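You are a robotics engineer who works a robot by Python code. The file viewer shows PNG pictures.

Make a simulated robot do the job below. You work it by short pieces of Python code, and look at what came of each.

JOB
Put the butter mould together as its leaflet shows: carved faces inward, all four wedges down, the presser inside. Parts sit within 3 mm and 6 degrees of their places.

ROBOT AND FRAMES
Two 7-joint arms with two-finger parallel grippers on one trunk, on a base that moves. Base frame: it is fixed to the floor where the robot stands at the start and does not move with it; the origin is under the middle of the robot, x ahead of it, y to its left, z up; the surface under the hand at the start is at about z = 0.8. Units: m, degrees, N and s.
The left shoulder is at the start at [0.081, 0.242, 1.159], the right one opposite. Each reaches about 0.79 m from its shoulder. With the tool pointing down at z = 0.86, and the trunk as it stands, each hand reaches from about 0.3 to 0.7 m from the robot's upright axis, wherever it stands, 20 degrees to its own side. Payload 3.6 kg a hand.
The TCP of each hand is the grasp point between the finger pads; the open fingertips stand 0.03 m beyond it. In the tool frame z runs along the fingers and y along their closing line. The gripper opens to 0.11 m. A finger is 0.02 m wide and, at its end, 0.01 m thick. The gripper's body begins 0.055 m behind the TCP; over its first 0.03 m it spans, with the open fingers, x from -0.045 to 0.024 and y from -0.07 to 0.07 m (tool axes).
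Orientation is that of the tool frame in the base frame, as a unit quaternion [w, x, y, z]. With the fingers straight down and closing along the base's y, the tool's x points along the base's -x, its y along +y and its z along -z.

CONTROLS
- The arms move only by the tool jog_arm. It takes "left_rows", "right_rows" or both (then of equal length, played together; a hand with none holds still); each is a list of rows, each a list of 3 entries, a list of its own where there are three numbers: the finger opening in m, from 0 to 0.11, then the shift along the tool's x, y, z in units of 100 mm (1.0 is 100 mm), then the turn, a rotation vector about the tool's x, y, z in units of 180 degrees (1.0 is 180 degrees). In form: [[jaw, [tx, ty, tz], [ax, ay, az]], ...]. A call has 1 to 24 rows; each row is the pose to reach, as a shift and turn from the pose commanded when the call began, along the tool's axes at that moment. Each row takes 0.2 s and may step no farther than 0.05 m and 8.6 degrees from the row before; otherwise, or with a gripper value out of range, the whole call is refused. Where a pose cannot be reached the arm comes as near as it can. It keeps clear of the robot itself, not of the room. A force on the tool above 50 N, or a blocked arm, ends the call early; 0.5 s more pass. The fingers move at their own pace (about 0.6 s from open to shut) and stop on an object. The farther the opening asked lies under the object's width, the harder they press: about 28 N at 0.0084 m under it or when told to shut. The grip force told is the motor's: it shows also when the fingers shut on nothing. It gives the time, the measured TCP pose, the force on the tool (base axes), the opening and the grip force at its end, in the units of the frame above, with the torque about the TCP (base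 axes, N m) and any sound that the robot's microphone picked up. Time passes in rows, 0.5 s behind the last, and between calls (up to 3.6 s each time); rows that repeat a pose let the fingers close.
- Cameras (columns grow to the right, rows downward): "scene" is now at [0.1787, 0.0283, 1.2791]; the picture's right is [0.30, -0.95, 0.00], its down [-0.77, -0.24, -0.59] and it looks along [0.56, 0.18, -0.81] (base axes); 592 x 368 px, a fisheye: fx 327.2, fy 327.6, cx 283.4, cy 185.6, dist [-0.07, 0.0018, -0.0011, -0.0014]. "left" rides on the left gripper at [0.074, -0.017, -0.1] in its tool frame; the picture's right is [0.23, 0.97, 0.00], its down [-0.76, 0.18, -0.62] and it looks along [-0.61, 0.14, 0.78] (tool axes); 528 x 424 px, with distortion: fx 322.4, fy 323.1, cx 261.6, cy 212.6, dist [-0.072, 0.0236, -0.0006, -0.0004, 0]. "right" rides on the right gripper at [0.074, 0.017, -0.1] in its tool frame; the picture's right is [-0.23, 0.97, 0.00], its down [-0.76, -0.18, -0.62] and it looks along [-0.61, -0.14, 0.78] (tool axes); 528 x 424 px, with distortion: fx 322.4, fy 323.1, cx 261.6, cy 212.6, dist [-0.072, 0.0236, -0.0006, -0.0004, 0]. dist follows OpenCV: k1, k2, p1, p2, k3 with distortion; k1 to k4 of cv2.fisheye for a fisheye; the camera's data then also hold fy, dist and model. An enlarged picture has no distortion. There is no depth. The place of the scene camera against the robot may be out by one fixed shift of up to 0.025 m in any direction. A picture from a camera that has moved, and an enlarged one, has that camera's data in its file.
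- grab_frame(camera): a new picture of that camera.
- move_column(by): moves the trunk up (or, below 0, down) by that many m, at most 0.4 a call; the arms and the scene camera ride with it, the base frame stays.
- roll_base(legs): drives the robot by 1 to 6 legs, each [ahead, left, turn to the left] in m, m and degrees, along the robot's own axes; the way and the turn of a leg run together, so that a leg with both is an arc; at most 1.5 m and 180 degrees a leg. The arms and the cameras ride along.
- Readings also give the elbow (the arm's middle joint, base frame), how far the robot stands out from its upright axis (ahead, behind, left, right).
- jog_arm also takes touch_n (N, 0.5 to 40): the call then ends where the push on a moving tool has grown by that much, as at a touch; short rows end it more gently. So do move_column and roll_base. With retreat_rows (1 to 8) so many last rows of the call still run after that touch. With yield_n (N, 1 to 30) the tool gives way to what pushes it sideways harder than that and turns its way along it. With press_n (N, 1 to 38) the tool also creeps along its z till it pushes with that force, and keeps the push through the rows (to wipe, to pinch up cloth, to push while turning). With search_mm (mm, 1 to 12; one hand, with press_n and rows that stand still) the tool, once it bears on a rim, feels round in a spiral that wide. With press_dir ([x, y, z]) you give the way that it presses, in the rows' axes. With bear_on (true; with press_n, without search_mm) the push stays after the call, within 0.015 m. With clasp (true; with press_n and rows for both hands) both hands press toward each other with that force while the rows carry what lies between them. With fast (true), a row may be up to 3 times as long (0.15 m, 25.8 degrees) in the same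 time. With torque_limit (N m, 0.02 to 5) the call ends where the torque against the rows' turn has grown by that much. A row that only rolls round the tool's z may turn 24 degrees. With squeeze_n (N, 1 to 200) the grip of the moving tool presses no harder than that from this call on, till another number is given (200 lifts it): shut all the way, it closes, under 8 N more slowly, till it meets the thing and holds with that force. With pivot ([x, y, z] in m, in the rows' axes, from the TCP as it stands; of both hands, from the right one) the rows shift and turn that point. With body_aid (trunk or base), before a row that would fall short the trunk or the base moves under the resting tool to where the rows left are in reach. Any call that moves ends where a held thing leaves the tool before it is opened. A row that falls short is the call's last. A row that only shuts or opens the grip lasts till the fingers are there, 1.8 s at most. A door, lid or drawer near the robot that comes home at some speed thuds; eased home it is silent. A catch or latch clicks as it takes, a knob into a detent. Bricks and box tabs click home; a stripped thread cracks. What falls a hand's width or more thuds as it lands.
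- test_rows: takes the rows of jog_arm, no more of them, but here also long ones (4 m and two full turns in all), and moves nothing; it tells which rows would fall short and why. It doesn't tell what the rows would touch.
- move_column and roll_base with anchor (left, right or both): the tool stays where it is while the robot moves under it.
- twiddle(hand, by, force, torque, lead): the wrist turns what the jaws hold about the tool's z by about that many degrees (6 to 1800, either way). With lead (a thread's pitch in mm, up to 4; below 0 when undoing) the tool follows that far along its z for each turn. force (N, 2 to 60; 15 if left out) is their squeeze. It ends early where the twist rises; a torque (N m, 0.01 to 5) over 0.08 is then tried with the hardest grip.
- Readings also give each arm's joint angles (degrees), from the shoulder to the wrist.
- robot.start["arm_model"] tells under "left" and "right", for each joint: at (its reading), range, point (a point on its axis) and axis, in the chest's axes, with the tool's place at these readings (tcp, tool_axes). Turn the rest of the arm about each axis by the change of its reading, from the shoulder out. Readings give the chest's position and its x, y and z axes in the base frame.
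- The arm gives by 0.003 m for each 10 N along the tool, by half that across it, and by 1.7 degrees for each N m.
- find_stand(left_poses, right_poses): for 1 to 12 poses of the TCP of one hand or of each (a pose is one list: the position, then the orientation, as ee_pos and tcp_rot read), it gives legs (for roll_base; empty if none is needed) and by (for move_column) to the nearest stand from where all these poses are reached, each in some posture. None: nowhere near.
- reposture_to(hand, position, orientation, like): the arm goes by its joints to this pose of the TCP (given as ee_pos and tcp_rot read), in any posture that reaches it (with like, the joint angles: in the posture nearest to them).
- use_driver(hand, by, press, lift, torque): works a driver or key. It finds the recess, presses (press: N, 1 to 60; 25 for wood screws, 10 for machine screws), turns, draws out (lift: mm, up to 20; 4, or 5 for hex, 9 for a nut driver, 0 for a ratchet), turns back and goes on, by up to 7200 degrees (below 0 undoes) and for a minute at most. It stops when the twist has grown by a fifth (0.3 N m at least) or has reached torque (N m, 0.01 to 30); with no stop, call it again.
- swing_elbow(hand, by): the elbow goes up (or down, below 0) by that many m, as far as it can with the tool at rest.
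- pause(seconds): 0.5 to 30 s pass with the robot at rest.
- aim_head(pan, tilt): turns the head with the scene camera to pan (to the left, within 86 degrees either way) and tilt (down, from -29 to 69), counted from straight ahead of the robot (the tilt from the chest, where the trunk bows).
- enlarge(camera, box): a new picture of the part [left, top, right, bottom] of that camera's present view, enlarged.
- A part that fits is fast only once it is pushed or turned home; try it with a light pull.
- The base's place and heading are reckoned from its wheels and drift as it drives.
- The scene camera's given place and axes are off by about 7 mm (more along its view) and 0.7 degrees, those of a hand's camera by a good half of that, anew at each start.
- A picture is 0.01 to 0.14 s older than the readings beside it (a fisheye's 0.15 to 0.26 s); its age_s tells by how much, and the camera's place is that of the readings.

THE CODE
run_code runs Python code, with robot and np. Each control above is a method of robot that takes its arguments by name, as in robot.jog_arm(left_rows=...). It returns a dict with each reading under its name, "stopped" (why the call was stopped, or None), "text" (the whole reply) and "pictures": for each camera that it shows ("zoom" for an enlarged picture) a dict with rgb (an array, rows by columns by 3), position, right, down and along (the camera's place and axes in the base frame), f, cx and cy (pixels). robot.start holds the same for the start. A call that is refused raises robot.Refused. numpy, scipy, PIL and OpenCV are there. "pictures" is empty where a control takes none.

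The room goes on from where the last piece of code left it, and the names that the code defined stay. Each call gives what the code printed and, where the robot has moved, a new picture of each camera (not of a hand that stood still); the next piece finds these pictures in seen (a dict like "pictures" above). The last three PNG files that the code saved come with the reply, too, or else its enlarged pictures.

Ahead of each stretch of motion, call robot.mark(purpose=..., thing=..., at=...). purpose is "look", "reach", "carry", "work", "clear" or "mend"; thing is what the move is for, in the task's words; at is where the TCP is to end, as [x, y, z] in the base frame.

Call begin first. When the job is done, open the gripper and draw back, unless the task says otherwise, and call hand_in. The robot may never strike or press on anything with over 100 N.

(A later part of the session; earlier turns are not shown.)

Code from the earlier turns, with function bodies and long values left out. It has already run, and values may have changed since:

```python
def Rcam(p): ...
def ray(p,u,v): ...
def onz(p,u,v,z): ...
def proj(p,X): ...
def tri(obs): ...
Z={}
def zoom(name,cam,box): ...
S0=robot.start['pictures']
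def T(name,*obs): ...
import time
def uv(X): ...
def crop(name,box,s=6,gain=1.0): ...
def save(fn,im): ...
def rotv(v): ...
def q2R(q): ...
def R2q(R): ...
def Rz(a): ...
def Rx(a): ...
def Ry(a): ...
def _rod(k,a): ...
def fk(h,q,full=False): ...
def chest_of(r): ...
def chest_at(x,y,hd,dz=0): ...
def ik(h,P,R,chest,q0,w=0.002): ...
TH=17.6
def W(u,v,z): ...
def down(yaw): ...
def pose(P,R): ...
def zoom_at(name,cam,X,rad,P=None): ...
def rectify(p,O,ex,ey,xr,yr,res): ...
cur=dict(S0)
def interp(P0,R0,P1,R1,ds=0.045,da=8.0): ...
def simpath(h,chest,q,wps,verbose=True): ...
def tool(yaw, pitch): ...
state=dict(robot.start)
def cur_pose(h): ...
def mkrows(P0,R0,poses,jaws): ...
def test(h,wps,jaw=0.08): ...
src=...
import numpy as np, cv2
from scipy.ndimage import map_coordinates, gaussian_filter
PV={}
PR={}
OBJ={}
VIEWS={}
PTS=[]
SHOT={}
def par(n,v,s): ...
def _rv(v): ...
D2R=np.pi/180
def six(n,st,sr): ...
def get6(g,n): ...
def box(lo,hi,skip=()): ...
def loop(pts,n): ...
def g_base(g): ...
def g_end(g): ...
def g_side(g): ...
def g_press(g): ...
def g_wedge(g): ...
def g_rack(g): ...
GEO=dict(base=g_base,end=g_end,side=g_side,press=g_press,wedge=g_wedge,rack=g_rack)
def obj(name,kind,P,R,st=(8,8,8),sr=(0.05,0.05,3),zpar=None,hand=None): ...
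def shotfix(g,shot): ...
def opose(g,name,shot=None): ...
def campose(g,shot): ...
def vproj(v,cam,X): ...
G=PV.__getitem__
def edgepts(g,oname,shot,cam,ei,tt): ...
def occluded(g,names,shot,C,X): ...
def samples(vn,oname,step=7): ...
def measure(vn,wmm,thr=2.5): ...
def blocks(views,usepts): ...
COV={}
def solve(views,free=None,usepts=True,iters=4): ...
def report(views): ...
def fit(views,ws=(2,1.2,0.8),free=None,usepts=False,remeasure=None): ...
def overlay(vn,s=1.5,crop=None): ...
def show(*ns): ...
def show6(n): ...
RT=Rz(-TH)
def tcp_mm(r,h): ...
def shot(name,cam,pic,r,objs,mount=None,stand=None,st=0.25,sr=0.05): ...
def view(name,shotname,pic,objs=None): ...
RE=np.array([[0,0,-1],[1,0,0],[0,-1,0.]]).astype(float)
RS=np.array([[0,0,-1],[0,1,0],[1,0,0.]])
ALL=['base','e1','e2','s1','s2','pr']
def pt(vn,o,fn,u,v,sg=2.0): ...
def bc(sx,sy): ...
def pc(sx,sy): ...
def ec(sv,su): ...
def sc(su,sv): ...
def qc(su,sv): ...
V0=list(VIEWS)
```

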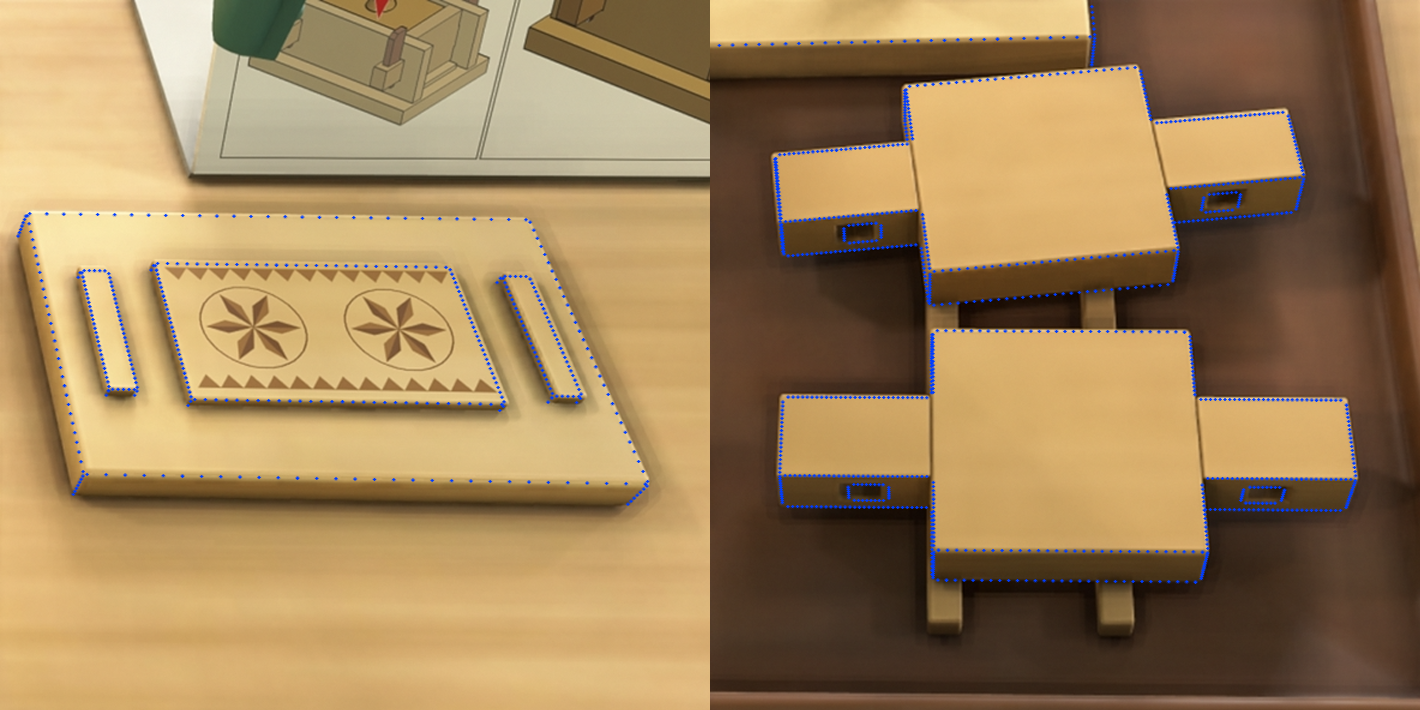

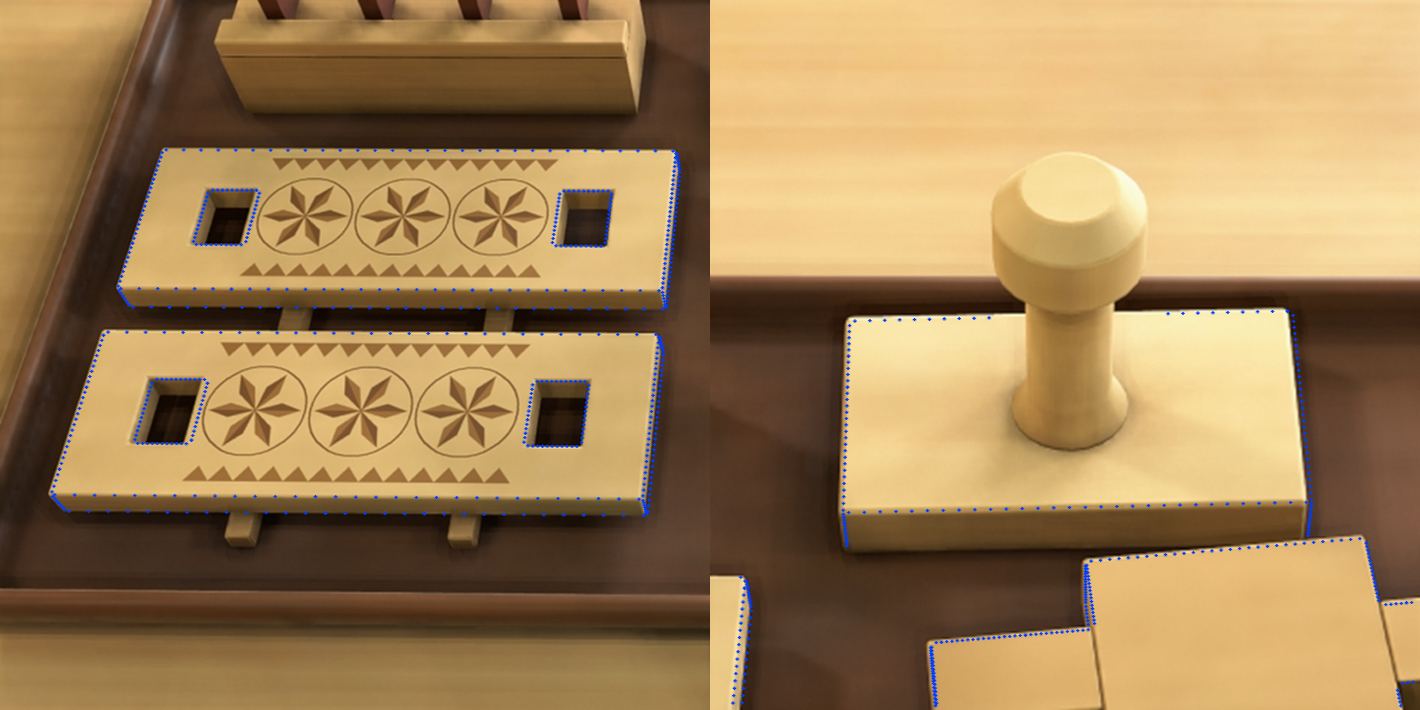

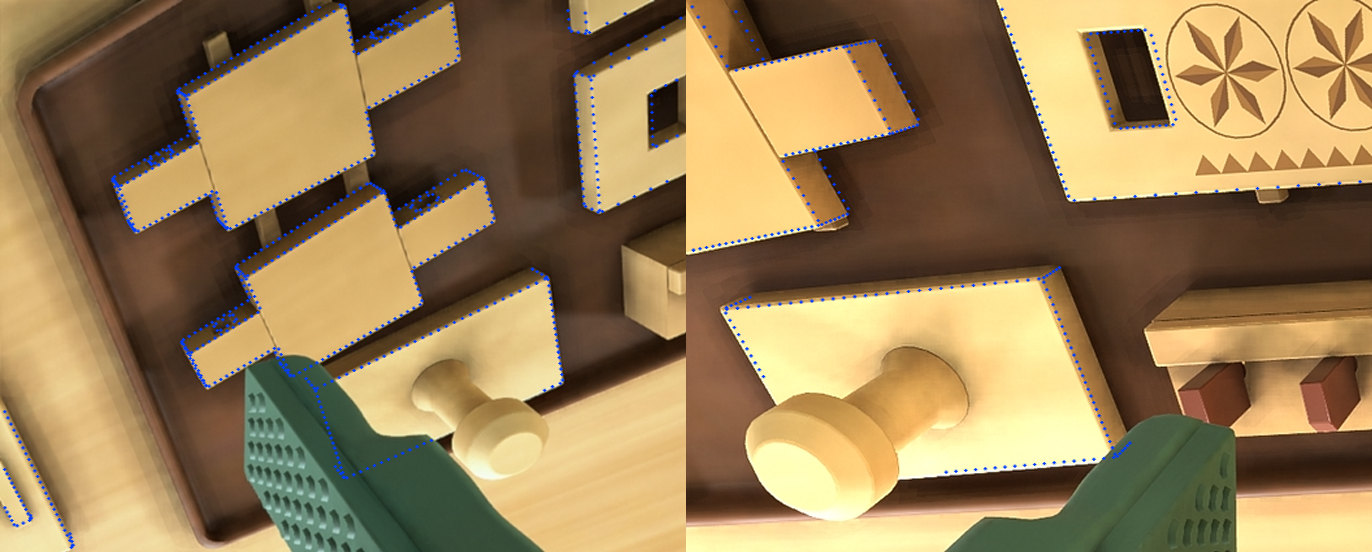

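```python
zoom('lw3','left',[110,60,200,132]);zoom('lw4','left',[180,55,270,127])
zoom('rb1','right',[175,150,265,235]);zoom('rb2','right',[245,118,335,205])
for n,s in [('sw','S0'),('lw','L0'),('lw3','L0'),('lw4','L0'),('rb1','R0'),('rb2','R0')]: view(n,s,Z[n])
obj('rk','rack',[565,132,838],np.eye(3),st=(15,15,10),sr=(0,0,3))
par('zW',870,10)
for i in range(4): obj(f'w{i}','wedge',[577,177-30*i,0],np.eye(3),st=(15,15,0),sr=(0.5,0.5,3),zpar=lambda g:g('zW'))
WS=[f'w{i}' for i in range(4)]
for s in ('S0','L0','R0'): SHOT[s]['objs']+=['rk']+WS
for i,(a,b) in enumerate([((91,246),(62,253)),((209,246),(183,248)),((329,247),(304,240)),((449,247),(428,234))]):
    pt('sw',f'w{i}',lambda g:(0,0,0),*a);pt('lw',f'w{i}',lambda g:(0,0,0),*b)
for i,(a,b) in enumerate([((99,217),(72,281)),((219,217),(189,281)),((337,217),(309,274)),((453,217),(431,269))]):
    pt('sw',f'w{i}',lambda g:(g('wW')-g('wC'),0,0),*a);pt('lw',f'w{i}',lambda g:(g('wW')-g('wC'),0,0),*b)
for f,a,b in [(lambda g:(0,g('kL')/2,g('kLipH')),(48,331),(497,167)),(lambda g:(0,-g('kL')/2,g('kLipH')),(525,332),(18,194)),(lambda g:(g('kLipW'),g('kL')/2,g('kLipH')),(55,303),(498,203)),(lambda g:(g('kLipW'),-g('kL')/2,g('kLipH')),(524,304),(29,229)),(lambda g:(g('kW'),g('kL')/2,0),(81,258),(505,277)),(lambda g:(0,g('kL')/2,-g('kH')),(85,409),(500,130)),(lambda g:(0,-g('kL')/2,-g('kH')),(538,411),(58,156)),(lambda g:(0,g('kL')/2,0),(53,344),(496,159))]:
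    pt('sw','rk',f,*a);pt('lw','rk',f,*b)
V0=list(VIEWS)
solve(V0,iters=6)
t=time.time();fit(V0,ws=(1.5,1.0,0.8));print(time.time()-t)
report(V0)
def dims():
    show('zT','zRail','bW','bL','bH','pW','pL','pH','rIn','rOut','rL');show('eL','eT','eH','eTip','tH','hIn','hOut','hW');show('sL','sT','sH','mC','mW','mH','mWb','mHb');show('qW','qL','qH','wW','wT','wC','wD','zW','kW','kL','kH','kLipW','kLipH');show(*['bev.'+k for k in GEO])
def where(*ns):
    for n in ns:
        P,R=opose(G,n);print(n,np.round(P,2),'rot',np.round([PV[n+'.r'+k] for k in 'xyz'],2),'sd',np.round([COV.get(n+'.t'+k,0) for k in 'xyz'],2))
dims();where(*OBJ)
for n in ['m.left','m.right','m.scene']: show6(n)
zoom('f1','right',[90,160,200,260]);zoom('f2','right',[360,105,470,205])
save('a.png',np.hstack([overlay('sw',1.2)[150:660],overlay('lw',1.2)]));save('b.png',np.hstack([Z['f1']['rgb'],Z['f2']['rgb']]))
```

```text
17.12332510948181
sb base:319/0.21
se e1:310/0.05 e2:313/0.05 pr:38/0.08
ss s1:216/0.08 s2:202/0.15 rk:98/0.21 w0:2/0.31 w1:2/0.53 w2:1/0.31 w3:2/0.25
sp e2:110/0.04 s2:38/0.09 pr:122/0.09
rb base:314/0.11
a base:31/0.34 e1:129/0.12 e2:123/0.10 s1:10/0.12 s2:50/0.16 pr:32/0.25 rk:21/0.25
b s2:101/0.07 pr:28/0.12 rk:117/0.13 w0:23/0.35 w1:13/0.34 w2:16/0.22 w3:19/0.31
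c e2:65/0.10 s2:54/0.07 pr:65/0.11 rk:53/0.11 w0:13/0.25 w1:5/0.33 w2:1/0.07
sw s2:148/0.18 rk:151/0.18 w0:20/0.14 w1:26/0.24 w2:12/0.15 w3:13/0.14
lw s2:26/0.07 rk:135/0.06 w0:21/0.46 w1:21/0.35 w2:20/0.25 w3:17/0.42
lw3 rk:86/0.04 w0:31/0.30 w1:24/0.27 w2:31/0.17 w3:29/0.21
lw4 rk:110/0.13 w1:11/0.34 w2:24/0.29 w3:31/0.28
rb1 base:207/0.04
rb2 base:196/0.10
zT=805.91(2.96) zRail=12.00(1.60) bW=117.61(0.68) bL=186.60(1.06) bH=14.32(1.59) pW=62.04(0.39) pL=107.25(0.62) pH=5.69(0.10) rIn=70.64(0.41) rOut=80.86(0.46) rL=54.64(0.35)
eL=62.58(0.35) eT=15.51(0.14) eH=58.73(0.34) eTip=67.16(0.38) tH=21.59(0.14) hIn=43.00(0.25) hOut=52.43(0.30) hW=7.96(0.23)
sL=181.66(1.02) sT=11.39(0.14) sH=59.03(0.35) mC=62.24(0.35) mW=17.35(0.12) mH=23.38(0.15) mWb=18.00(3.00) mHb=23.00(3.00)
qW=61.30(0.39) qL=106.70(0.60) qH=14.65(1.86) wW=15.21(0.21) wT=5.90(0.17) wC=4.16(0.16) wD=3.90(0.36) zW=876.37(2.48) kW=37.29(0.25) kL=146.13(0.83) kH=30.50(5.99) kLipW=11.18(0.15) kLipH=7.16(0.12)
bev.base=0.71(0.28) bev.end=-0.03(0.11) bev.side=0.36(0.19) bev.press=0.63(0.30) bev.wedge=0.15(0.31) bev.rack=-0.26(0.25)
base [ 525.42 -317.18  820.23] rot [ 0.    0.   -0.72] sd [2.43 2.78 0.  ]
e1 [428.67 -66.34 825.67] rot [ 0.    0.   -1.24] sd [1.98 2.   0.  ]
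e2 [507.37 -64.08 825.67] rot [ 0.    0.   -0.69] sd [2.06 2.03 0.  ]
s1 [431.11 137.82 823.61] rot [ 0.    0.   -1.23] sd [1.99 2.01 0.  ]
s2 [506.07 136.   823.61] rot [ 0.    0.   -1.26] sd [2.06 2.04 0.  ]
pr [585.37 -28.19 810.08] rot [0.   0.   0.61] sd [2.21 2.06 0.  ]
rk [567.51 135.76 841.65] rot [ 0.    0.   -1.35] sd [2.18 2.09 2.61]
w0 [571.72 131.53 876.37] rot [ 0.25 -0.01 -0.83] sd [2.19 2.08 0.  ]
w1 [574.89 134.33 876.37] rot [-0.02 -0.19 -7.12] sd [2.2  2.09 0.  ]
w2 [577.81 136.21 876.37] rot [ 0.62 -0.12 -5.66] sd [2.2 2.1 0. ]
w3 [580.53 138.78 876.37] rot [-0.23 -0.09  5.91] sd [2.21 2.11 0.  ]
m.left.tx=-5.08(2.23) m.left.ty=-2.38(2.06) m.left.tz=4.02(1.99) m.left.rx=-0.50(0.10) m.left.ry=0.03(0.15) m.left.rz=-0.00(0.17)
m.right.tx=2.35(2.30) m.right.ty=-0.37(2.08) m.right.tz=-2.30(2.03) m.right.rx=0.02(0.09) m.right.ry=0.26(0.14) m.right.rz=-0.35(0.17)
m.scene.tx=-4.15(2.16) m.scene.ty=-4.97(2.08) m.scene.tz=-14.64(2.45) m.scene.rx=0.12(0.08) m.scene.ry=-0.40(0.14) m.scene.rz=0.79(0.17)
at 0 s; pictures: a.png, b.png
```

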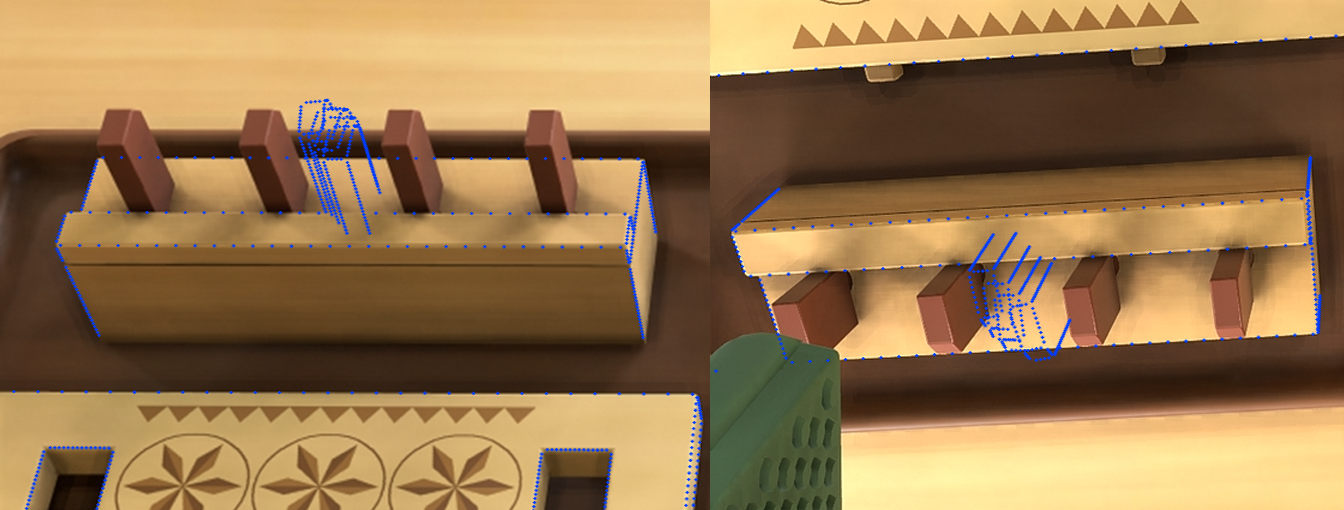

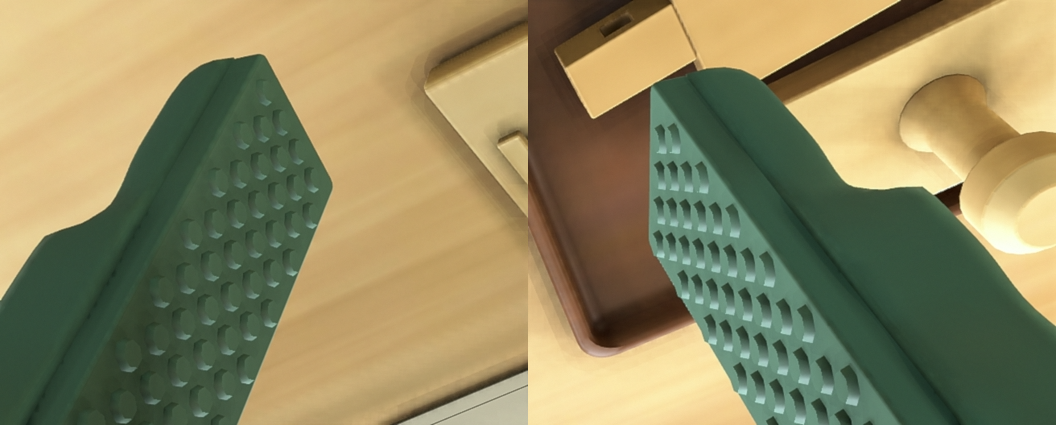

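```python
PTS[:]=[p for p in PTS if not p[1].startswith('w')]
for n in WS:
    for k in 'xyz': PV[n+'.t'+k]=0;PV[n+'.r'+k]=0
A_=[((91,246),(99,217)),((209,246),(219,217)),((329,247),(337,217)),((449,247),(453,217))]
B_=[((62,253),(72,281)),((183,248),(189,281)),((304,240),(309,274)),((428,234),(431,269))][::-1]
for i in range(4):
    for vn,L in (('sw',A_),('lw',B_)):
        pt(vn,f'w{i}',lambda g:(0,0,0),*L[i][0]);pt(vn,f'w{i}',lambda g:(g('wW')-g('wC'),0,0),*L[i][1])
for v in VIEWS.values():
    for n in WS: v.get('meas',{}).pop(n,None)
solve(V0,iters=6,free=lambda n:n[0]=='w' or n=='zW')
# finger pads as objects in the tool frame
def mk_pad(sy,wname):
    def f(g):
        y=sy*(g(wname)/2+g('padY'));a,b,z=g('padX')-g('padW')/2,g('padX')+g('padW')/2,g('padZ')
        E=[[a,y,z-45,a,y,z,-1,0,0,0,-sy,0],[b,y,z-45,b,y,z,1,0,0,0,-sy,0],[a,y,z,b,y,z,0,0,1,0,-sy,0]]
        lo=[a,min(y,y+sy*10),z-85];hi=[b,max(y,y+sy*10),z]
        return E,[(lo,hi)]
    return f
for n,v,s in [('padY',0,0.5),('padX',0,0.3),('padW',20,1),('padZ',30,1.0)]: par(n,v,s)
def addpads(shotname,h,width):
    wn='open.'+shotname+h;par(wn,width*1000,0.15);out=[]
    for sy in (-1,1):
        k=f'pad{sy}.{shotname}{h}';GEO[k]=mk_pad(sy,wn);par('bev.'+k,0.5,0);obj(k,k,[0,0,0],np.eye(3),st=(0,0,0),sr=(0,0,0),hand=h);SHOT[shotname]['objs'].append(k);out.append(k)
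    return out
src=src.replace("ok=(b>thr)&(np.abs(s)<w-0.3)&(gi==0)","ok=(b>thr)&(np.abs(s)<w-0.3)&((gi==0)|o.startswith('pad'))")
exec(src[src.index('def measure'):src.index('def blocks')])
pr_=addpads('R0','right',0.11);pl_=addpads('L0','left',0.11)
zoom('f3','left',[50,100,160,240]);zoom('f4','left',[360,160,490,300]);zoom('f1','right',[70,160,200,290]);zoom('f2','right',[360,105,490,240])
view('f1','R0',Z['f1'],pr_);view('f2','R0',Z['f2'],pr_);view('f3','L0',Z['f3'],pl_);view('f4','L0',Z['f4'],pl_)
save('a.png',np.hstack([overlay('sw',1.2)[150:660],overlay('lw',1.2)]));save('b.png',np.vstack([np.hstack([overlay('f1',1),overlay('f2',1)]),np.hstack([overlay('f3',1),overlay('f4',1)])]))
```

```text
at 0 s; pictures: a.png, b.png
```

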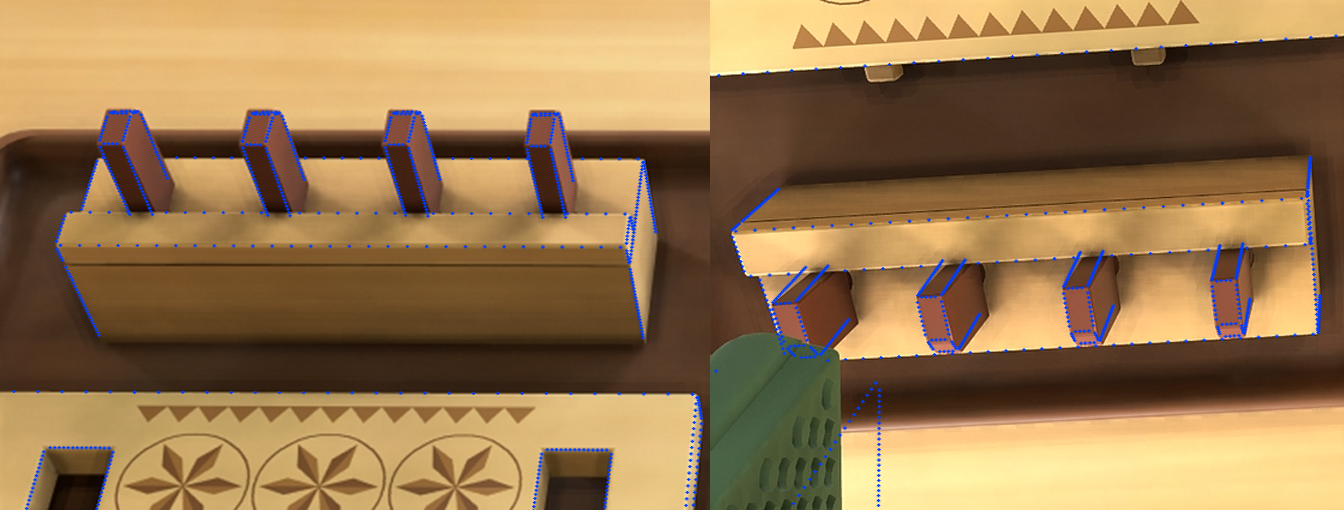

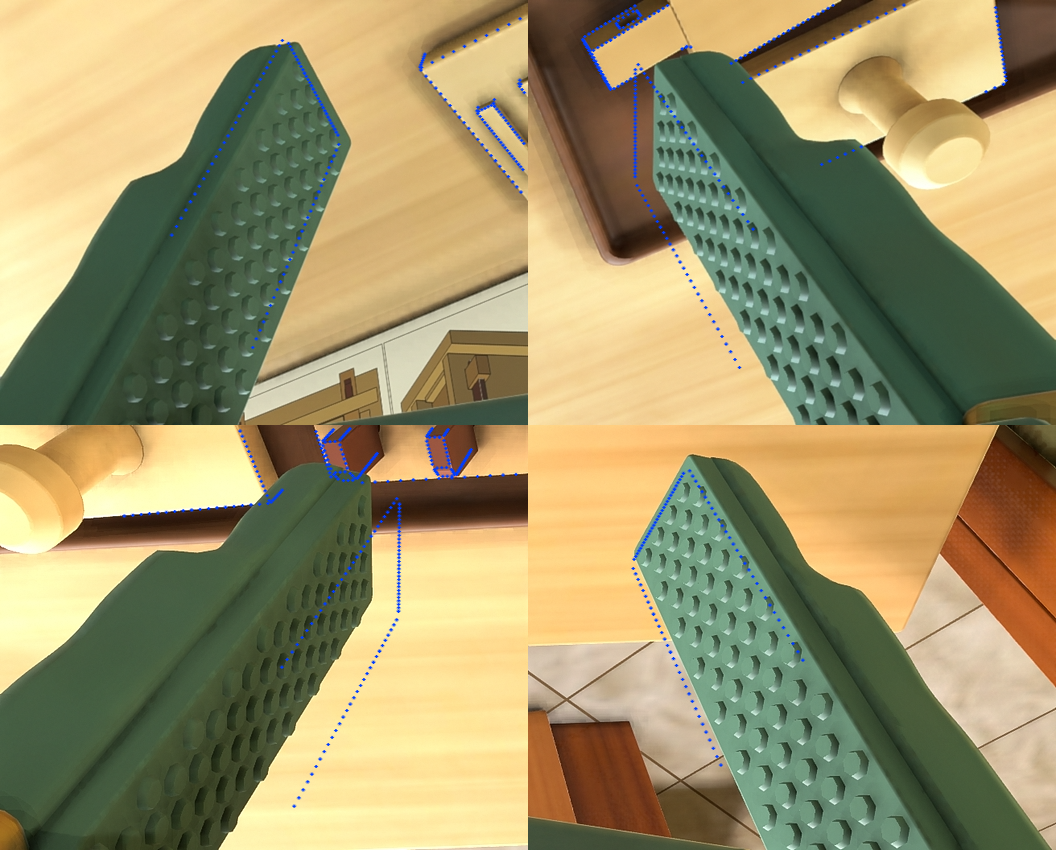

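```python
par('padY',1.5,1.5);par('padZ',30,1.5)
def padc(sy,sx,wn): return lambda g:(g('padX')+sx*g('padW')/2,sy*(g(wn)/2+g('padY')),g('padZ'))
for vn,o,sy,wn,a,b in [('f1',pr_[0],-1,'open.R0right',(296,40),(352,144)),('f2',pr_[1],1,'open.R0right',(127,63),(125,187)),('f3',pl_[0],-1,'open.L0left',(371,50),(372,173)),('f4',pl_[1],1,'open.L0left',(162,27),(105,129))]:
    pt(vn,o,padc(sy,1,wn),*a,1.0);pt(vn,o,padc(sy,-1,wn),*b,1.0)
for n in ('f1','f2','f3','f4'): VIEWS[n]['meas']={}
V0=list(VIEWS)
solve(V0,iters=5)
fit(V0,ws=(1.0,0.8,0.6))
dims();where(*[o for o in OBJ if not o.startswith('pad')]);show('padX','padY','padZ','padW','f.left','f.right','f.scene')
for n in ['m.left','m.right','m.scene']: show6(n)
report(['f1','f2','f3','f4','lw','sw'])
save('a.png',np.hstack([overlay('sw',1.2)[150:660],overlay('lw',1.2)]));save('b.png',np.vstack([np.hstack([overlay('f1',1),overlay('f2',1)]),np.hstack([overlay('f3',1),overlay('f4',1)])]))
```

```text
zT=803.16(2.33) zRail=12.13(1.60) bW=118.68(0.28) bL=188.48(0.38) bH=14.01(1.58) pW=62.56(0.21) pL=108.26(0.26) pH=5.82(0.09) rIn=71.34(0.16) rOut=81.62(0.17) rL=55.24(0.21)
eL=63.11(0.10) eT=15.72(0.11) eH=59.22(0.12) eTip=67.74(0.10) tH=21.79(0.07) hIn=43.40(0.10) hOut=52.90(0.11) hW=8.08(0.22)
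sL=183.26(0.27) sT=11.34(0.12) sH=59.49(0.15) mC=62.78(0.10) mW=17.49(0.08) mH=23.54(0.08) mWb=18.00(3.00) mHb=23.00(3.00)
qW=61.67(0.21) qL=107.54(0.19) qH=14.76(1.85) wW=16.12(0.09) wT=6.92(0.08) wC=4.31(0.07) wD=5.03(0.13) zW=873.19(1.77) kW=37.59(0.15) kL=147.25(0.25) kH=29.31(5.99) kLipW=11.37(0.13) kLipH=7.23(0.11)
bev.base=0.67(0.27) bev.end=0.05(0.11) bev.side=0.30(0.18) bev.press=0.44(0.29) bev.wedge=0.77(0.14) bev.rack=-0.28(0.24) bev.pad-1.R0right=0.50(-1.00) bev.pad1.R0right=0.50(-1.00) bev.pad-1.L0left=0.50(-1.00) bev.pad1.L0left=0.50(-1.00)
base [ 524.77 -320.94  817.18] rot [ 0.  0. -1.] sd [1.19 0.75 0.  ]
e1 [428.19 -67.31 823.15] rot [ 0.   0.  -1.5] sd [1.   0.43 0.  ]
e2 [507.48 -65.4  823.15] rot [ 0.    0.   -0.96] sd [1.08 0.42 0.  ]
s1 [431.69 138.65 820.96] rot [ 0.    0.   -1.52] sd [0.97 0.33 0.  ]
s2 [507.21 136.41 820.96] rot [ 0.    0.   -1.54] sd [1.04 0.31 0.  ]
pr [586.15 -29.59 807.35] rot [0.   0.   0.31] sd [1.16 0.4  0.  ]
rk [569.12 135.83 838.91] rot [ 0.    0.   -1.61] sd [1.1  0.31 1.81]
w0 [580.8  189.42 873.19] rot [-0.06 -1.93 -2.07] sd [1.1 0.3 0. ]
w1 [579.76 153.49 873.19] rot [ 0.18 -2.24 -1.96] sd [1.1 0.3 0. ]
w2 [578.75 117.59 873.19] rot [-0.04 -2.21 -1.67] sd [1.1  0.31 0.  ]
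w3 [577.78  81.36 873.19] rot [ 0.19 -1.98  0.1 ] sd [1.1  0.32 0.  ]
padX=0.02(0.30) padY=1.19(0.68) padZ=30.05(1.33) padW=19.83(0.25) f.left=1.00(0.00) f.right=1.00(0.00) f.scene=1.00(0.00)
m.left.tx=-2.34(0.21) m.left.ty=0.25(0.80) m.left.tz=6.25(1.57) m.left.rx=-0.22(0.09) m.left.ry=-0.31(0.07) m.left.rz=0.12(0.04)
m.right.tx=0.63(0.22) m.right.ty=-0.32(0.80) m.right.tz=-4.17(1.65) m.right.rx=0.06(0.08) m.right.ry=0.05(0.07) m.right.rz=-0.18(0.04)
m.scene.tx=-4.89(0.67) m.scene.ty=-5.19(0.94) m.scene.tz=-17.05(1.60) m.scene.rx=-0.02(0.08) m.scene.ry=-0.23(0.07) m.scene.rz=1.00(0.06)
f1 pad-1.R0right:80/0.04
f2 pad1.R0right:81/0.02
f3 pad-1.L0left:75/0.05
f4 pad1.L0left:82/0.02
lw s2:26/0.07 rk:147/0.04 w0:59/0.07 w1:57/0.09 w2:55/0.11 w3:30/0.11 pad-1.L0left:35/0.03
sw s2:147/0.18 rk:140/0.17 w0:57/0.12 w1:58/0.13 w2:58/0.13 w3:60/0.13
at 0 s; pictures: a.png, b.png
```

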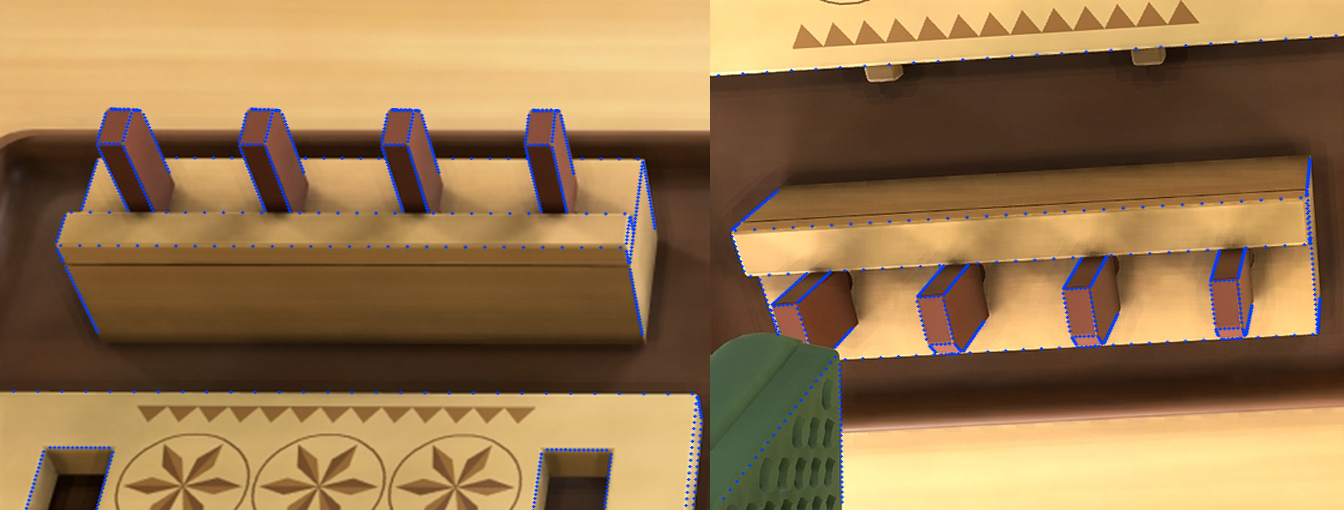

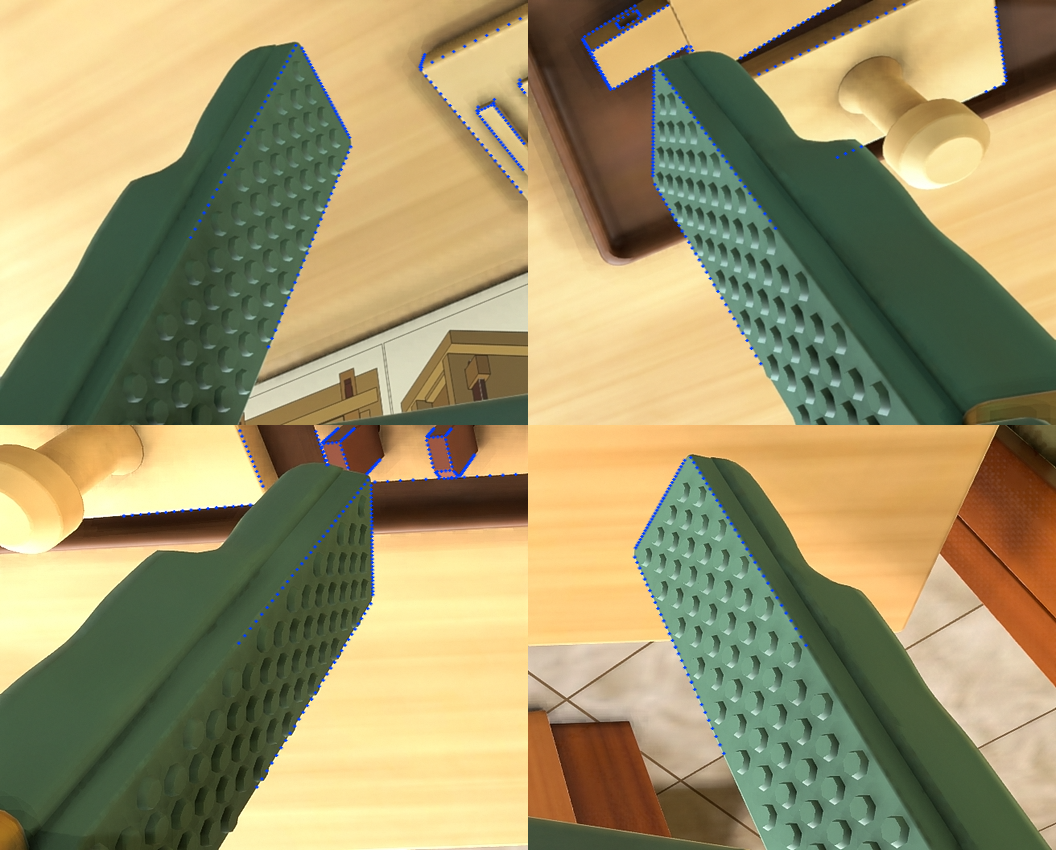

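```python
def seqR():
    return [('e1',W(0.385,-0.067,0.845),tool(0,35)),('up',W(0.385,-0.067,0.92),tool(0,35)),('preL',W(0.525,-0.285,0.93),tool(-90,-55)),('placeL',W(0.525,-0.285,0.885),tool(-90,-55)),
     ('e2',W(0.465,-0.067,0.845),tool(5,35)),('placeR',W(0.525,-0.41,0.885),tool(-90,-55)),
     ('ho',W(0.45,-0.02,1.03),tool(-135,0)),('far',W(0.605,-0.32,0.885),tool(-90,0)),('ho',W(0.45,-0.02,1.03),tool(-135,0)),('near',W(0.445,-0.32,0.885),tool(-270,0)),
     ('w3',W(0.585,0.08,0.89),tool(-180,0)),('w0',W(0.588,0.19,0.89),tool(-180,0)),('w0up',W(0.588,0.19,0.95),tool(-180,0)),('wFR',W(0.575,-0.385,0.91),tool(-180,0)),('w0',W(0.588,0.19,0.89),tool(-180,0)),('mid',W(0.53,-0.1,0.96),tool(-270,0)),('wNR',W(0.475,-0.385,0.91),tool(-360,0))]
def seqL():
    return [('s1',W(0.432,0.17,0.845),tool(-90,0)),('s2',W(0.507,0.17,0.845),tool(-90,0)),('ho',W(0.45,0.03,1.0),Rz(TH-45)@Ry(-90)@Rz(-TH)@tool(-90,0))]
print(uv(seqL()[-1][2][:,2]),uv(seqL()[-1][2][:,0]))
for hd,dv in [(5,0),(15,0.0),(12,0.03)]:
    st=W(0,dv,0);ch=chest_at(st[0],st[1],TH+hd);print('=====',hd,dv)
    simpath('right',ch,robot.start['right_joint angles'],seqR())
    simpath('left',ch,robot.start['left_joint angles'],seqL())
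```

```text
[ 0.7071 -0.7071 -0.    ] [0.7071 0.7071 0.    ]
===== 5 0
e1           err   1.2 jump   31 q [ 119   -3 -145  134 -162   81  -45] margin 2 elbow [ 0.4  -0.18  1.24]
up           err   0.0 jump    7 q [ 133    3 -137  141 -151   78  -50] margin 2 elbow [ 0.37 -0.21  1.31]
preL         err   0.0 jump    9 q [  93   69 -103   84  -51   75 -117] margin 43 elbow [ 0.26 -0.5   1.14]
placeL       err   0.0 jump    5 q [  84   67  -99   79  -51   73 -121] margin 48 elbow [ 0.27 -0.5   1.11]
e2           err   0.0 jump   17 q [ 117   11 -143  123 -162   71  -64] margin 2 elbow [ 0.41 -0.25  1.23]
placeR       err   0.0 jump   13 q [  85   66 -103   53  -54  100 -147] margin 25 elbow [ 0.27 -0.49  1.11]
ho           err   0.0 jump   23 q [ 115   23  -96  104 -109  104    8] margin 39 elbow [ 0.4  -0.3   1.23]
far          err   0.0 jump   12 q [ 104   47 -115   73 -105   84  -86] margin 32 elbow [ 0.35 -0.42  1.16]
ho           err   0.0 jump   12 q [ 118   23 -100  104 -105  100    9] margin 39 elbow [ 0.39 -0.3   1.25]
near         err   0.0 jump    8 q [  90   74  -95  117 -127   94  111] margin 27 elbow [ 0.24 -0.51  1.14]
w3           err   0.0 jump   16 q [  96   -9 -103   41 -111   94   26] margin 14 elbow [ 0.4  -0.13  1.13]
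w0           err  30.0 jump   21 q [  91  -21  -90   29 -125   91   29] margin 2 elbow [ 0.37 -0.07  1.11]
w0up         err  28.4 jump    3 q [  98  -21  -90   30 -122   97   26] margin 2 elbow [ 0.37 -0.07  1.15]
wFR          err   9.8 jump   17 q [ 101   60 -104   79 -115   94   -4] margin 43 elbow [ 0.3  -0.47  1.16]
w0           err  30.0 jump   19 q [  91  -21  -90   29 -125   91   29] margin 2 elbow [ 0.37 -0.07  1.11]
mid          err  18.1 jump   14 q [  99   33  -91   95 -125  108  123] margin 38 elbow [ 0.39 -0.35  1.16]
wNR          err   0.0 jump   18 q [  44   69  -32  106 -147  121  170] margin 2 elbow [ 0.22 -0.51  1.07]
s1           err   0.0 jump    8 q [  69   34  -75  108  104 -116   13] margin 35 elbow [0.28 0.42 1.03]
s2           err   0.0 jump   10 q [  72   26  -72   88  103 -115    0] margin 49 elbow [0.31 0.38 1.03]
ho           err   0.0 jump    9 q [ 40  35 -61 129  -1 -34 -29] margin 15 elbow [0.19 0.42 0.93]
===== 15 0.0
e1           err   8.5 jump   24 q [ 117    7 -145  140 -162   90  -46] margin 2 elbow [ 0.44 -0.16  1.23]
up           err  22.5 jump   18 q [ 118   21 -129  142 -157  103  -69] margin 2 elbow [ 0.44 -0.22  1.23]
preL         err  22.9 jump   17 q [  42   86  -51   91  -56   76 -116] margin 52 elbow [ 0.26 -0.5   1.13]
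placeL       err   0.0 jump    2 q [  38   82  -52   87  -56   74 -120] margin 51 elbow [ 0.27 -0.5   1.11]
e2           err   5.6 jump   37 q [ 118   23 -145  130 -162   76  -65] margin 2 elbow [ 0.45 -0.24  1.23]
placeR       err   3.1 jump   12 q [  85   82 -109   61  -49   97 -150] margin 22 elbow [ 0.28 -0.49  1.13]
ho           err   0.0 jump   23 q [ 107   38  -86  116 -121  116    9] margin 28 elbow [ 0.44 -0.31  1.19]
far          err   0.0 jump   11 q [  97   67 -101   84 -117   91  -85] margin 45 elbow [ 0.35 -0.44  1.14]
ho           err   0.0 jump   11 q [ 107   38  -87  116 -120  115   10] margin 28 elbow [ 0.44 -0.31  1.19]
near         err   0.0 jump    7 q [  68   92  -76  124 -126   89  113] margin 19 elbow [ 0.24 -0.51  1.15]
w3           err   0.0 jump   11 q [  93   13  -93   65 -125  100   37] margin 35 elbow [ 0.45 -0.17  1.12]
w0           err   2.5 jump   29 q [  92  -21  -94   12 -120   98   18] margin 2 elbow [ 0.37 -0.01  1.12]
w0up         err   0.8 jump    4 q [  99  -21  -96   13 -119  106   15] margin 2 elbow [ 0.38 -0.01  1.15]
wFR          err   0.0 jump   34 q [  99   78 -100   88 -119   95   -4] margin 45 elbow [ 0.31 -0.48  1.15]
w0           err   2.5 jump   32 q [  92  -21  -96   12 -118   98   18] margin 2 elbow [ 0.37 -0.01  1.12]
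mid          err   0.0 jump   25 q [ 101   49  -93  107 -123  106  129] margin 37 elbow [ 0.41 -0.37  1.16]
wNR          err   0.1 jump   44 q [ -12   73   24  113 -145  119  170] margin 2 elbow [ 0.21 -0.51  1.07]
s1           err   0.0 jump    8 q [  72   20  -78   97  103 -116    7] margin 42 elbow [0.26 0.4  1.02]
s2           err   0.0 jump   12 q [  75   10  -74   74  101 -114   -8] margin 33 elbow [0.28 0.35 1.03]
ho           err   0.0 jump    9 q [ 46  24 -66 120   9 -29 -41] margin 24 elbow [0.17 0.4  0.93]
===== 12 0.03
e1           err  12.3 jump   20 q [ 118   11 -145  140 -162   88  -52] margin 2 elbow [ 0.43 -0.17  1.23]
up           err  27.7 jump   20 q [ 120   23 -132  142 -156   97  -71] margin 2 elbow [ 0.43 -0.23  1.24]
preL         err  25.9 jump   17 q [  53   82  -58   85  -61   83 -120] margin 52 elbow [ 0.25 -0.48  1.12]
placeL       err   0.0 jump    3 q [  48   78  -58   80  -60   81 -124] margin 48 elbow [ 0.26 -0.47  1.1 ]
e2           err   6.8 jump   44 q [ 118   26 -145  130 -162   73  -69] margin 2 elbow [ 0.43 -0.25  1.23]
placeR       err   3.5 jump   12 q [  83   75 -107   49  -53  106 -157] margin 15 elbow [ 0.29 -0.46  1.12]
ho           err   0.0 jump   25 q [ 107   39  -87  116 -120  116    6] margin 28 elbow [ 0.42 -0.31  1.19]
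far          err   0.0 jump   12 q [  98   64 -102   79 -115   90  -90] margin 44 elbow [ 0.34 -0.42  1.15]
ho           err   0.0 jump   12 q [ 108   39  -88  116 -119  114    6] margin 28 elbow [ 0.42 -0.31  1.2 ]
near         err   0.0 jump    7 q [  70   90  -76  120 -125   90  106] margin 24 elbow [ 0.22 -0.49  1.15]
w3           err   0.0 jump   10 q [  93   13  -94   66 -125   99   35] margin 35 elbow [ 0.44 -0.17  1.12]
w0           err   0.0 jump   24 q [  93  -18  -97   20 -118   99   20] margin 5 elbow [ 0.38 -0.01  1.12]
w0up         err   0.0 jump    6 q [ 100  -14  -98   28 -115  104   21] margin 8 elbow [ 0.4  -0.03  1.15]
wFR          err   0.0 jump   22 q [ 103   74 -105   82 -116   94   -8] margin 42 elbow [ 0.3  -0.45  1.16]
w0           err   0.0 jump   27 q [  93  -18 -101   20 -113   97   20] margin 4 elbow [ 0.38 -0.01  1.12]
mid          err   0.0 jump   22 q [ 105   49  -98  105 -120  102  126] margin 38 elbow [ 0.4  -0.35  1.17]
wNR          err   0.1 jump   54 q [  -6   78   14  108 -138  112  170] margin 2 elbow [ 0.2  -0.49  1.1 ]
s1           err   0.0 jump    8 q [  72   20  -79   98  104 -116   12] margin 42 elbow [0.28 0.42 1.02]
s2           err   0.0 jump   12 q [  74   11  -75   77  101 -114   -3] margin 33 elbow [0.3  0.37 1.03]
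ho           err   0.0 jump    9 q [ 47  23 -68 121   1 -34 -32] margin 23 elbow [0.19 0.42 0.93]
at 0 s; pictures: none, as the robot has not moved
```

```python
def endR(al): # tool axes in the end's frame (x tenon, y thickness(down when lying), z up side); TCP in that frame
    Rl=RE.T@RT@tool(0,al)
    d=Rl[:,2];a=np.radians(al)
    tip=np.array([0,8-3.0,11+2.5+10*np.cos(a)])
    return tip-30*d,Rl
def tcp_for(Po,Ro,grip): return W(*((Po+Ro@grip[0])/1000)),Rz(TH)@Ro@grip[1]
REs=np.array([[1,0,0],[0,1,0],[0,0,1.]])  # standing end: x->+u, y->+v (so the hand is on the right)
for hd,al,du,dv in [(-5,30,0,0),(0,30,0,0),(0,25,0,0),(0,30,0,-0.04),(5,25,0,-0.04)]:
    st=W(du,dv,0);ch=chest_at(st[0],st[1],TH+hd);print('=====',hd,al,dv);gp=endR(al)
    e1=tcp_for(*opose(G,'e1'),gp);e2=tcp_for(*opose(G,'e2'),gp)
    pl=tcp_for(np.array([525,-258,847.]),REs,gp);pr=tcp_for(np.array([525,-384,847.]),REs,gp)
    up=np.array([0,0,0.06])
    wps=[('pre',e1[0]-0.06*e1[1][:,2],e1[1]),('e1',*e1),('up',e1[0]+up,e1[1]),('pl',*pl),('e2',*e2),('pr+',pr[0]+up,pr[1]),('pr',*pr),
     ('ho',W(0.45,-0.02,1.03),tool(-135,0)),('far',W(0.605,-0.32,0.885),tool(-90,0)),('near',W(0.445,-0.32,0.885),tool(-270,0))]
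    simpath('right',ch,robot.start['right_joint angles'],wps)
print(uv(pl[0]),uv(pl[1][:,2]),uv(pl[1][:,0]))
```

```text
===== -5 30 0
pre          err   0.0 jump   13 q [ 114    6 -123  133 -154   91  -75] margin 9 elbow [ 0.36 -0.29  1.22]
e1           err   0.0 jump    5 q [ 108    5 -129  124 -158   84  -73] margin 6 elbow [ 0.37 -0.28  1.19]
up           err   0.0 jump    5 q [ 118    7 -124  129 -148   83  -76] margin 15 elbow [ 0.36 -0.29  1.24]
pl           err   0.0 jump    8 q [  78   48  -87   66  -58   83 -123] margin 48 elbow [ 0.25 -0.48  1.07]
e2           err   0.0 jump    7 q [ 104   13 -123  111 -153   73  -94] margin 10 elbow [ 0.36 -0.32  1.16]
pr+          err   0.0 jump    9 q [  87   50  -91   44  -67  113 -145] margin 27 elbow [ 0.26 -0.49  1.11]
pr           err   0.0 jump    8 q [  80   43  -90   31  -68  116 -154] margin 17 elbow [ 0.27 -0.46  1.07]
ho           err   0.0 jump   29 q [ 116    9  -98   93 -106  102    0] margin 31 elbow [ 0.36 -0.29  1.24]
far          err   0.0 jump   14 q [ 103   27 -116   56  -98   85  -94] margin 31 elbow [ 0.34 -0.39  1.16]
near         err  62.4 jump   16 q [ 123   39 -145  126 -144   58 -170] margin 2 elbow [ 0.28 -0.45  1.23]
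===== 0 30 0
pre          err   0.0 jump   13 q [ 114   10 -124  137 -157   95  -72] margin 7 elbow [ 0.39 -0.27  1.22]
e1           err   0.0 jump    5 q [ 109    9 -131  128 -161   87  -70] margin 3 elbow [ 0.39 -0.27  1.19]
up           err   0.0 jump    5 q [ 118   11 -126  133 -151   86  -73] margin 11 elbow [ 0.38 -0.28  1.24]
pl           err   0.0 jump    8 q [  76   57  -86   72  -55   79 -123] margin 49 elbow [ 0.26 -0.49  1.08]
e2           err   0.0 jump    7 q [ 101   21 -121  115 -158   79  -95] margin 5 elbow [ 0.38 -0.33  1.15]
pr+          err   0.0 jump    9 q [  83   60  -86   52  -67  110 -142] margin 30 elbow [ 0.25 -0.5   1.11]
pr           err   0.0 jump    6 q [  76   55  -85   43  -67  110 -150] margin 22 elbow [ 0.27 -0.48  1.08]
ho           err   0.0 jump   25 q [ 112   16  -93   99 -112  107    3] margin 39 elbow [ 0.38 -0.3   1.22]
far          err   0.0 jump   13 q [ 103   38 -113   65 -104   85  -89] margin 34 elbow [ 0.34 -0.41  1.16]
near         err  70.5 jump   22 q [ 122   46 -145  130 -147   64 -170] margin 2 elbow [ 0.3  -0.45  1.22]
===== 0 25 0
pre          err   0.0 jump   12 q [ 113   14 -121  134 -149   90  -78] margin 9 elbow [ 0.38 -0.3   1.21]
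e1           err   0.0 jump    4 q [ 108   13 -128  126 -154   83  -76] margin 10 elbow [ 0.39 -0.29  1.18]
up           err   0.0 jump    5 q [ 117   15 -123  131 -144   83  -79] margin 13 elbow [ 0.38 -0.3   1.23]
pl           err   0.0 jump    8 q [  72   56  -83   68  -52   83 -128] margin 43 elbow [ 0.26 -0.48  1.07]
e2           err   0.0 jump    7 q [ 101   21 -119  113 -150   77 -101] margin 13 elbow [ 0.38 -0.33  1.15]
pr+          err   0.0 jump    8 q [  80   58  -85   47  -65  115 -147] margin 24 elbow [ 0.26 -0.49  1.1 ]
pr           err   0.0 jump    8 q [  74   51  -85   34  -67  119 -157] margin 14 elbow [ 0.28 -0.47  1.07]
ho           err   0.0 jump   29 q [ 112   16  -93   99 -113  107    3] margin 39 elbow [ 0.38 -0.3   1.22]
far          err   0.0 jump   13 q [ 103   38 -113   65 -104   85  -89] margin 34 elbow [ 0.34 -0.41  1.16]
near         err  70.5 jump   22 q [ 122   46 -145  130 -147   64 -170] margin 2 elbow [ 0.3  -0.45  1.22]
===== 0 30 -0.04
pre          err   0.0 jump   12 q [ 114    2 -122  131 -151   93  -70] margin 13 elbow [ 0.39 -0.27  1.22]
e1           err   0.0 jump    5 q [ 109    1 -130  122 -155   85  -68] margin 9 elbow [ 0.39 -0.27  1.19]
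up           err   0.0 jump    5 q [ 119    3 -124  127 -145   84  -70] margin 16 elbow [ 0.38 -0.28  1.25]
pl           err   0.0 jump    8 q [  75   55  -85   77  -55   72 -116] margin 56 elbow [ 0.26 -0.52  1.08]
e2           err   0.0 jump    7 q [ 105   11 -124  111 -153   76  -89] margin 11 elbow [ 0.39 -0.32  1.17]
pr+          err   0.0 jump    8 q [  83   62  -86   63  -62   99 -132] margin 39 elbow [ 0.25 -0.54  1.11]
pr           err   0.0 jump    4 q [  75   57  -84   55  -62   99 -139] margin 33 elbow [ 0.26 -0.53  1.08]
ho           err   0.0 jump   23 q [ 114    9  -96   93 -108  104    5] margin 31 elbow [ 0.38 -0.3   1.23]
far          err   0.0 jump   12 q [ 104   34 -115   67 -101   83  -84] margin 31 elbow [ 0.35 -0.43  1.17]
near         err  58.1 jump   18 q [ 124   40 -145  130 -141   62 -170] margin 2 elbow [ 0.32 -0.47  1.24]
===== 5 25 -0.04
pre          err   0.0 jump   11 q [ 114   11 -121  133 -147   92  -73] margin 11 elbow [ 0.41 -0.28  1.22]
e1           err   0.0 jump    4 q [ 109    9 -128  125 -151   85  -71] margin 12 elbow [ 0.41 -0.28  1.19]
up           err   0.0 jump    5 q [ 118   11 -123  130 -141   84  -73] margin 14 elbow [ 0.4  -0.29  1.24]
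pl           err   0.0 jump    8 q [  69   63  -82   79  -48   72 -123] margin 49 elbow [ 0.27 -0.53  1.08]
e2           err   0.0 jump    7 q [ 101   20 -119  113 -151   80  -96] margin 13 elbow [ 0.41 -0.33  1.15]
pr+          err   0.0 jump    8 q [  74   70  -80   64  -57  101 -136] margin 35 elbow [ 0.25 -0.55  1.1 ]
pr           err   0.0 jump    5 q [  67   64  -78   56  -58  101 -144] margin 28 elbow [ 0.26 -0.53  1.08]
ho           err   0.0 jump   23 q [ 110   16  -91   99 -115  110    7] margin 39 elbow [ 0.41 -0.31  1.21]
far          err   0.0 jump   12 q [ 103   44 -112   75 -107   85  -81] margin 35 elbow [ 0.36 -0.45  1.16]
near         err  65.7 jump   15 q [ 123   46 -145  133 -144   68 -170] margin 2 elbow [ 0.34 -0.47  1.23]
[ 0.525  -0.2802  0.8822] [-0.      0.9063 -0.4226] [-0.      0.4226  0.9063]
at 0 s; pictures: none, as the robot has not moved
```

```python
LOG=[]
def upd(r,quiet=False):
    global state
    for k,v in r.items():
        if k!='pictures': state[k]=v
    for c,p in r.get('pictures',{}).items():
        if c!='zoom': cur[c]=p
    LOG.append({k:v for k,v in r.items() if k!='pictures'})
    if not quiet: print(r['text'])
    return r
print(robot.start['right_tcp_rot'],robot.start['right_ee_pos'])
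gp=endR(27);e1=tcp_for(*opose(G,'e1'),gp)
robot.mark(purpose='reach',thing='first end board',at=[float(a) for a in e1[0]])
r=upd(robot.roll_base(legs=[[0,0,17.0]]))
robot.mark(purpose='look',thing='leaflet and base',at=[float(a) for a in state['right_ee_pos']])
r=upd(robot.aim_head(pan=-18,tilt=48))
```

```text
[-0.002, 0.0, 1.0, 0.0] [0.4023, -0.0862, 1.1395]
time_s: 1.5
left_ee_pos: [0.3216, 0.4963, 1.0982]
left_tcp_rot: [-0.001, -0.148, 0.989, 0.0]
left_contact_force: [0.8, -0.2, 0.3]
left_ft_torque: [0.02, 0.02, -0.01]
left_width: 0.1101
left_grip_force: 0.1
left_joint angles: [107.5, 68.3, -75.6, 103.7, 154.2, -142.6, 93.2]
left_elbow: [0.0593, 0.563, 1.1817]
right_ee_pos: [0.41, 0.0338, 1.139]
right_tcp_rot: [-0.001, -0.147, 0.989, -0.001]
right_contact_force: [-0.4, -0.2, 0.3]
right_ft_torque: [0.04, 0.02, -0.02]
right_width: 0.11
right_grip_force: 0.2
right_joint angles: [132.4, 28.6, -95.2, 109.4, -95.5, 110.6, -136.2]
right_elbow: [0.4164, -0.2567, 1.311]
trunk travel left (down, up): [-0.275, 0.488]
robot x, y, heading: [-0.0038, -0.0007, 16.8]
stands out: [0.503, 0.296, 0.59, 0.426]
chest position: [0.0596, 0.0164, 1.1611]
chest axes: [[0.9426, 0.2866, -0.1714], [-0.2908, 0.9568, 0.0002], [0.1641, 0.0497, 0.9852]]
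head pan, tilt: [17.6, 53.6]
time_s: 2.9
left_ee_pos: [0.3218, 0.4964, 1.0982]
left_tcp_rot: [-0.001, -0.148, 0.989, 0.0]
left_contact_force: [0.5, -0.3, 0.4]
left_ft_torque: [-0.01, -0.01, -0.02]
left_width: 0.1101
left_grip_force: 0.0
left_joint angles: [107.6, 68.3, -75.6, 103.7, 154.3, -142.6, 93.2]
left_elbow: [0.0618, 0.5649, 1.1831]
right_ee_pos: [0.4098, 0.0337, 1.139]
right_tcp_rot: [-0.001, -0.147, 0.989, -0.001]
right_contact_force: [-0.3, -0.4, 1.1]
right_ft_torque: [0.01, 0.01, -0.02]
right_width: 0.11
right_grip_force: 0.1
right_joint angles: [132.4, 28.6, -95.2, 109.4, -95.4, 110.6, -136.2]
right_elbow: [0.4181, -0.257, 1.3102]
trunk travel left (down, up): [-0.275, 0.488]
robot x, y, heading: [-0.0038, -0.0007, 16.8]
stands out: [0.503, 0.296, 0.59, 0.425]
chest position: [0.0594, 0.0167, 1.1612]
chest axes: [[0.9429, 0.2856, -0.1713], [-0.2899, 0.957, -0.0001], [0.1639, 0.0498, 0.9852]]
head pan, tilt: [-17.9, 48.1]
at 3 s; pictures: scene, right, left
```

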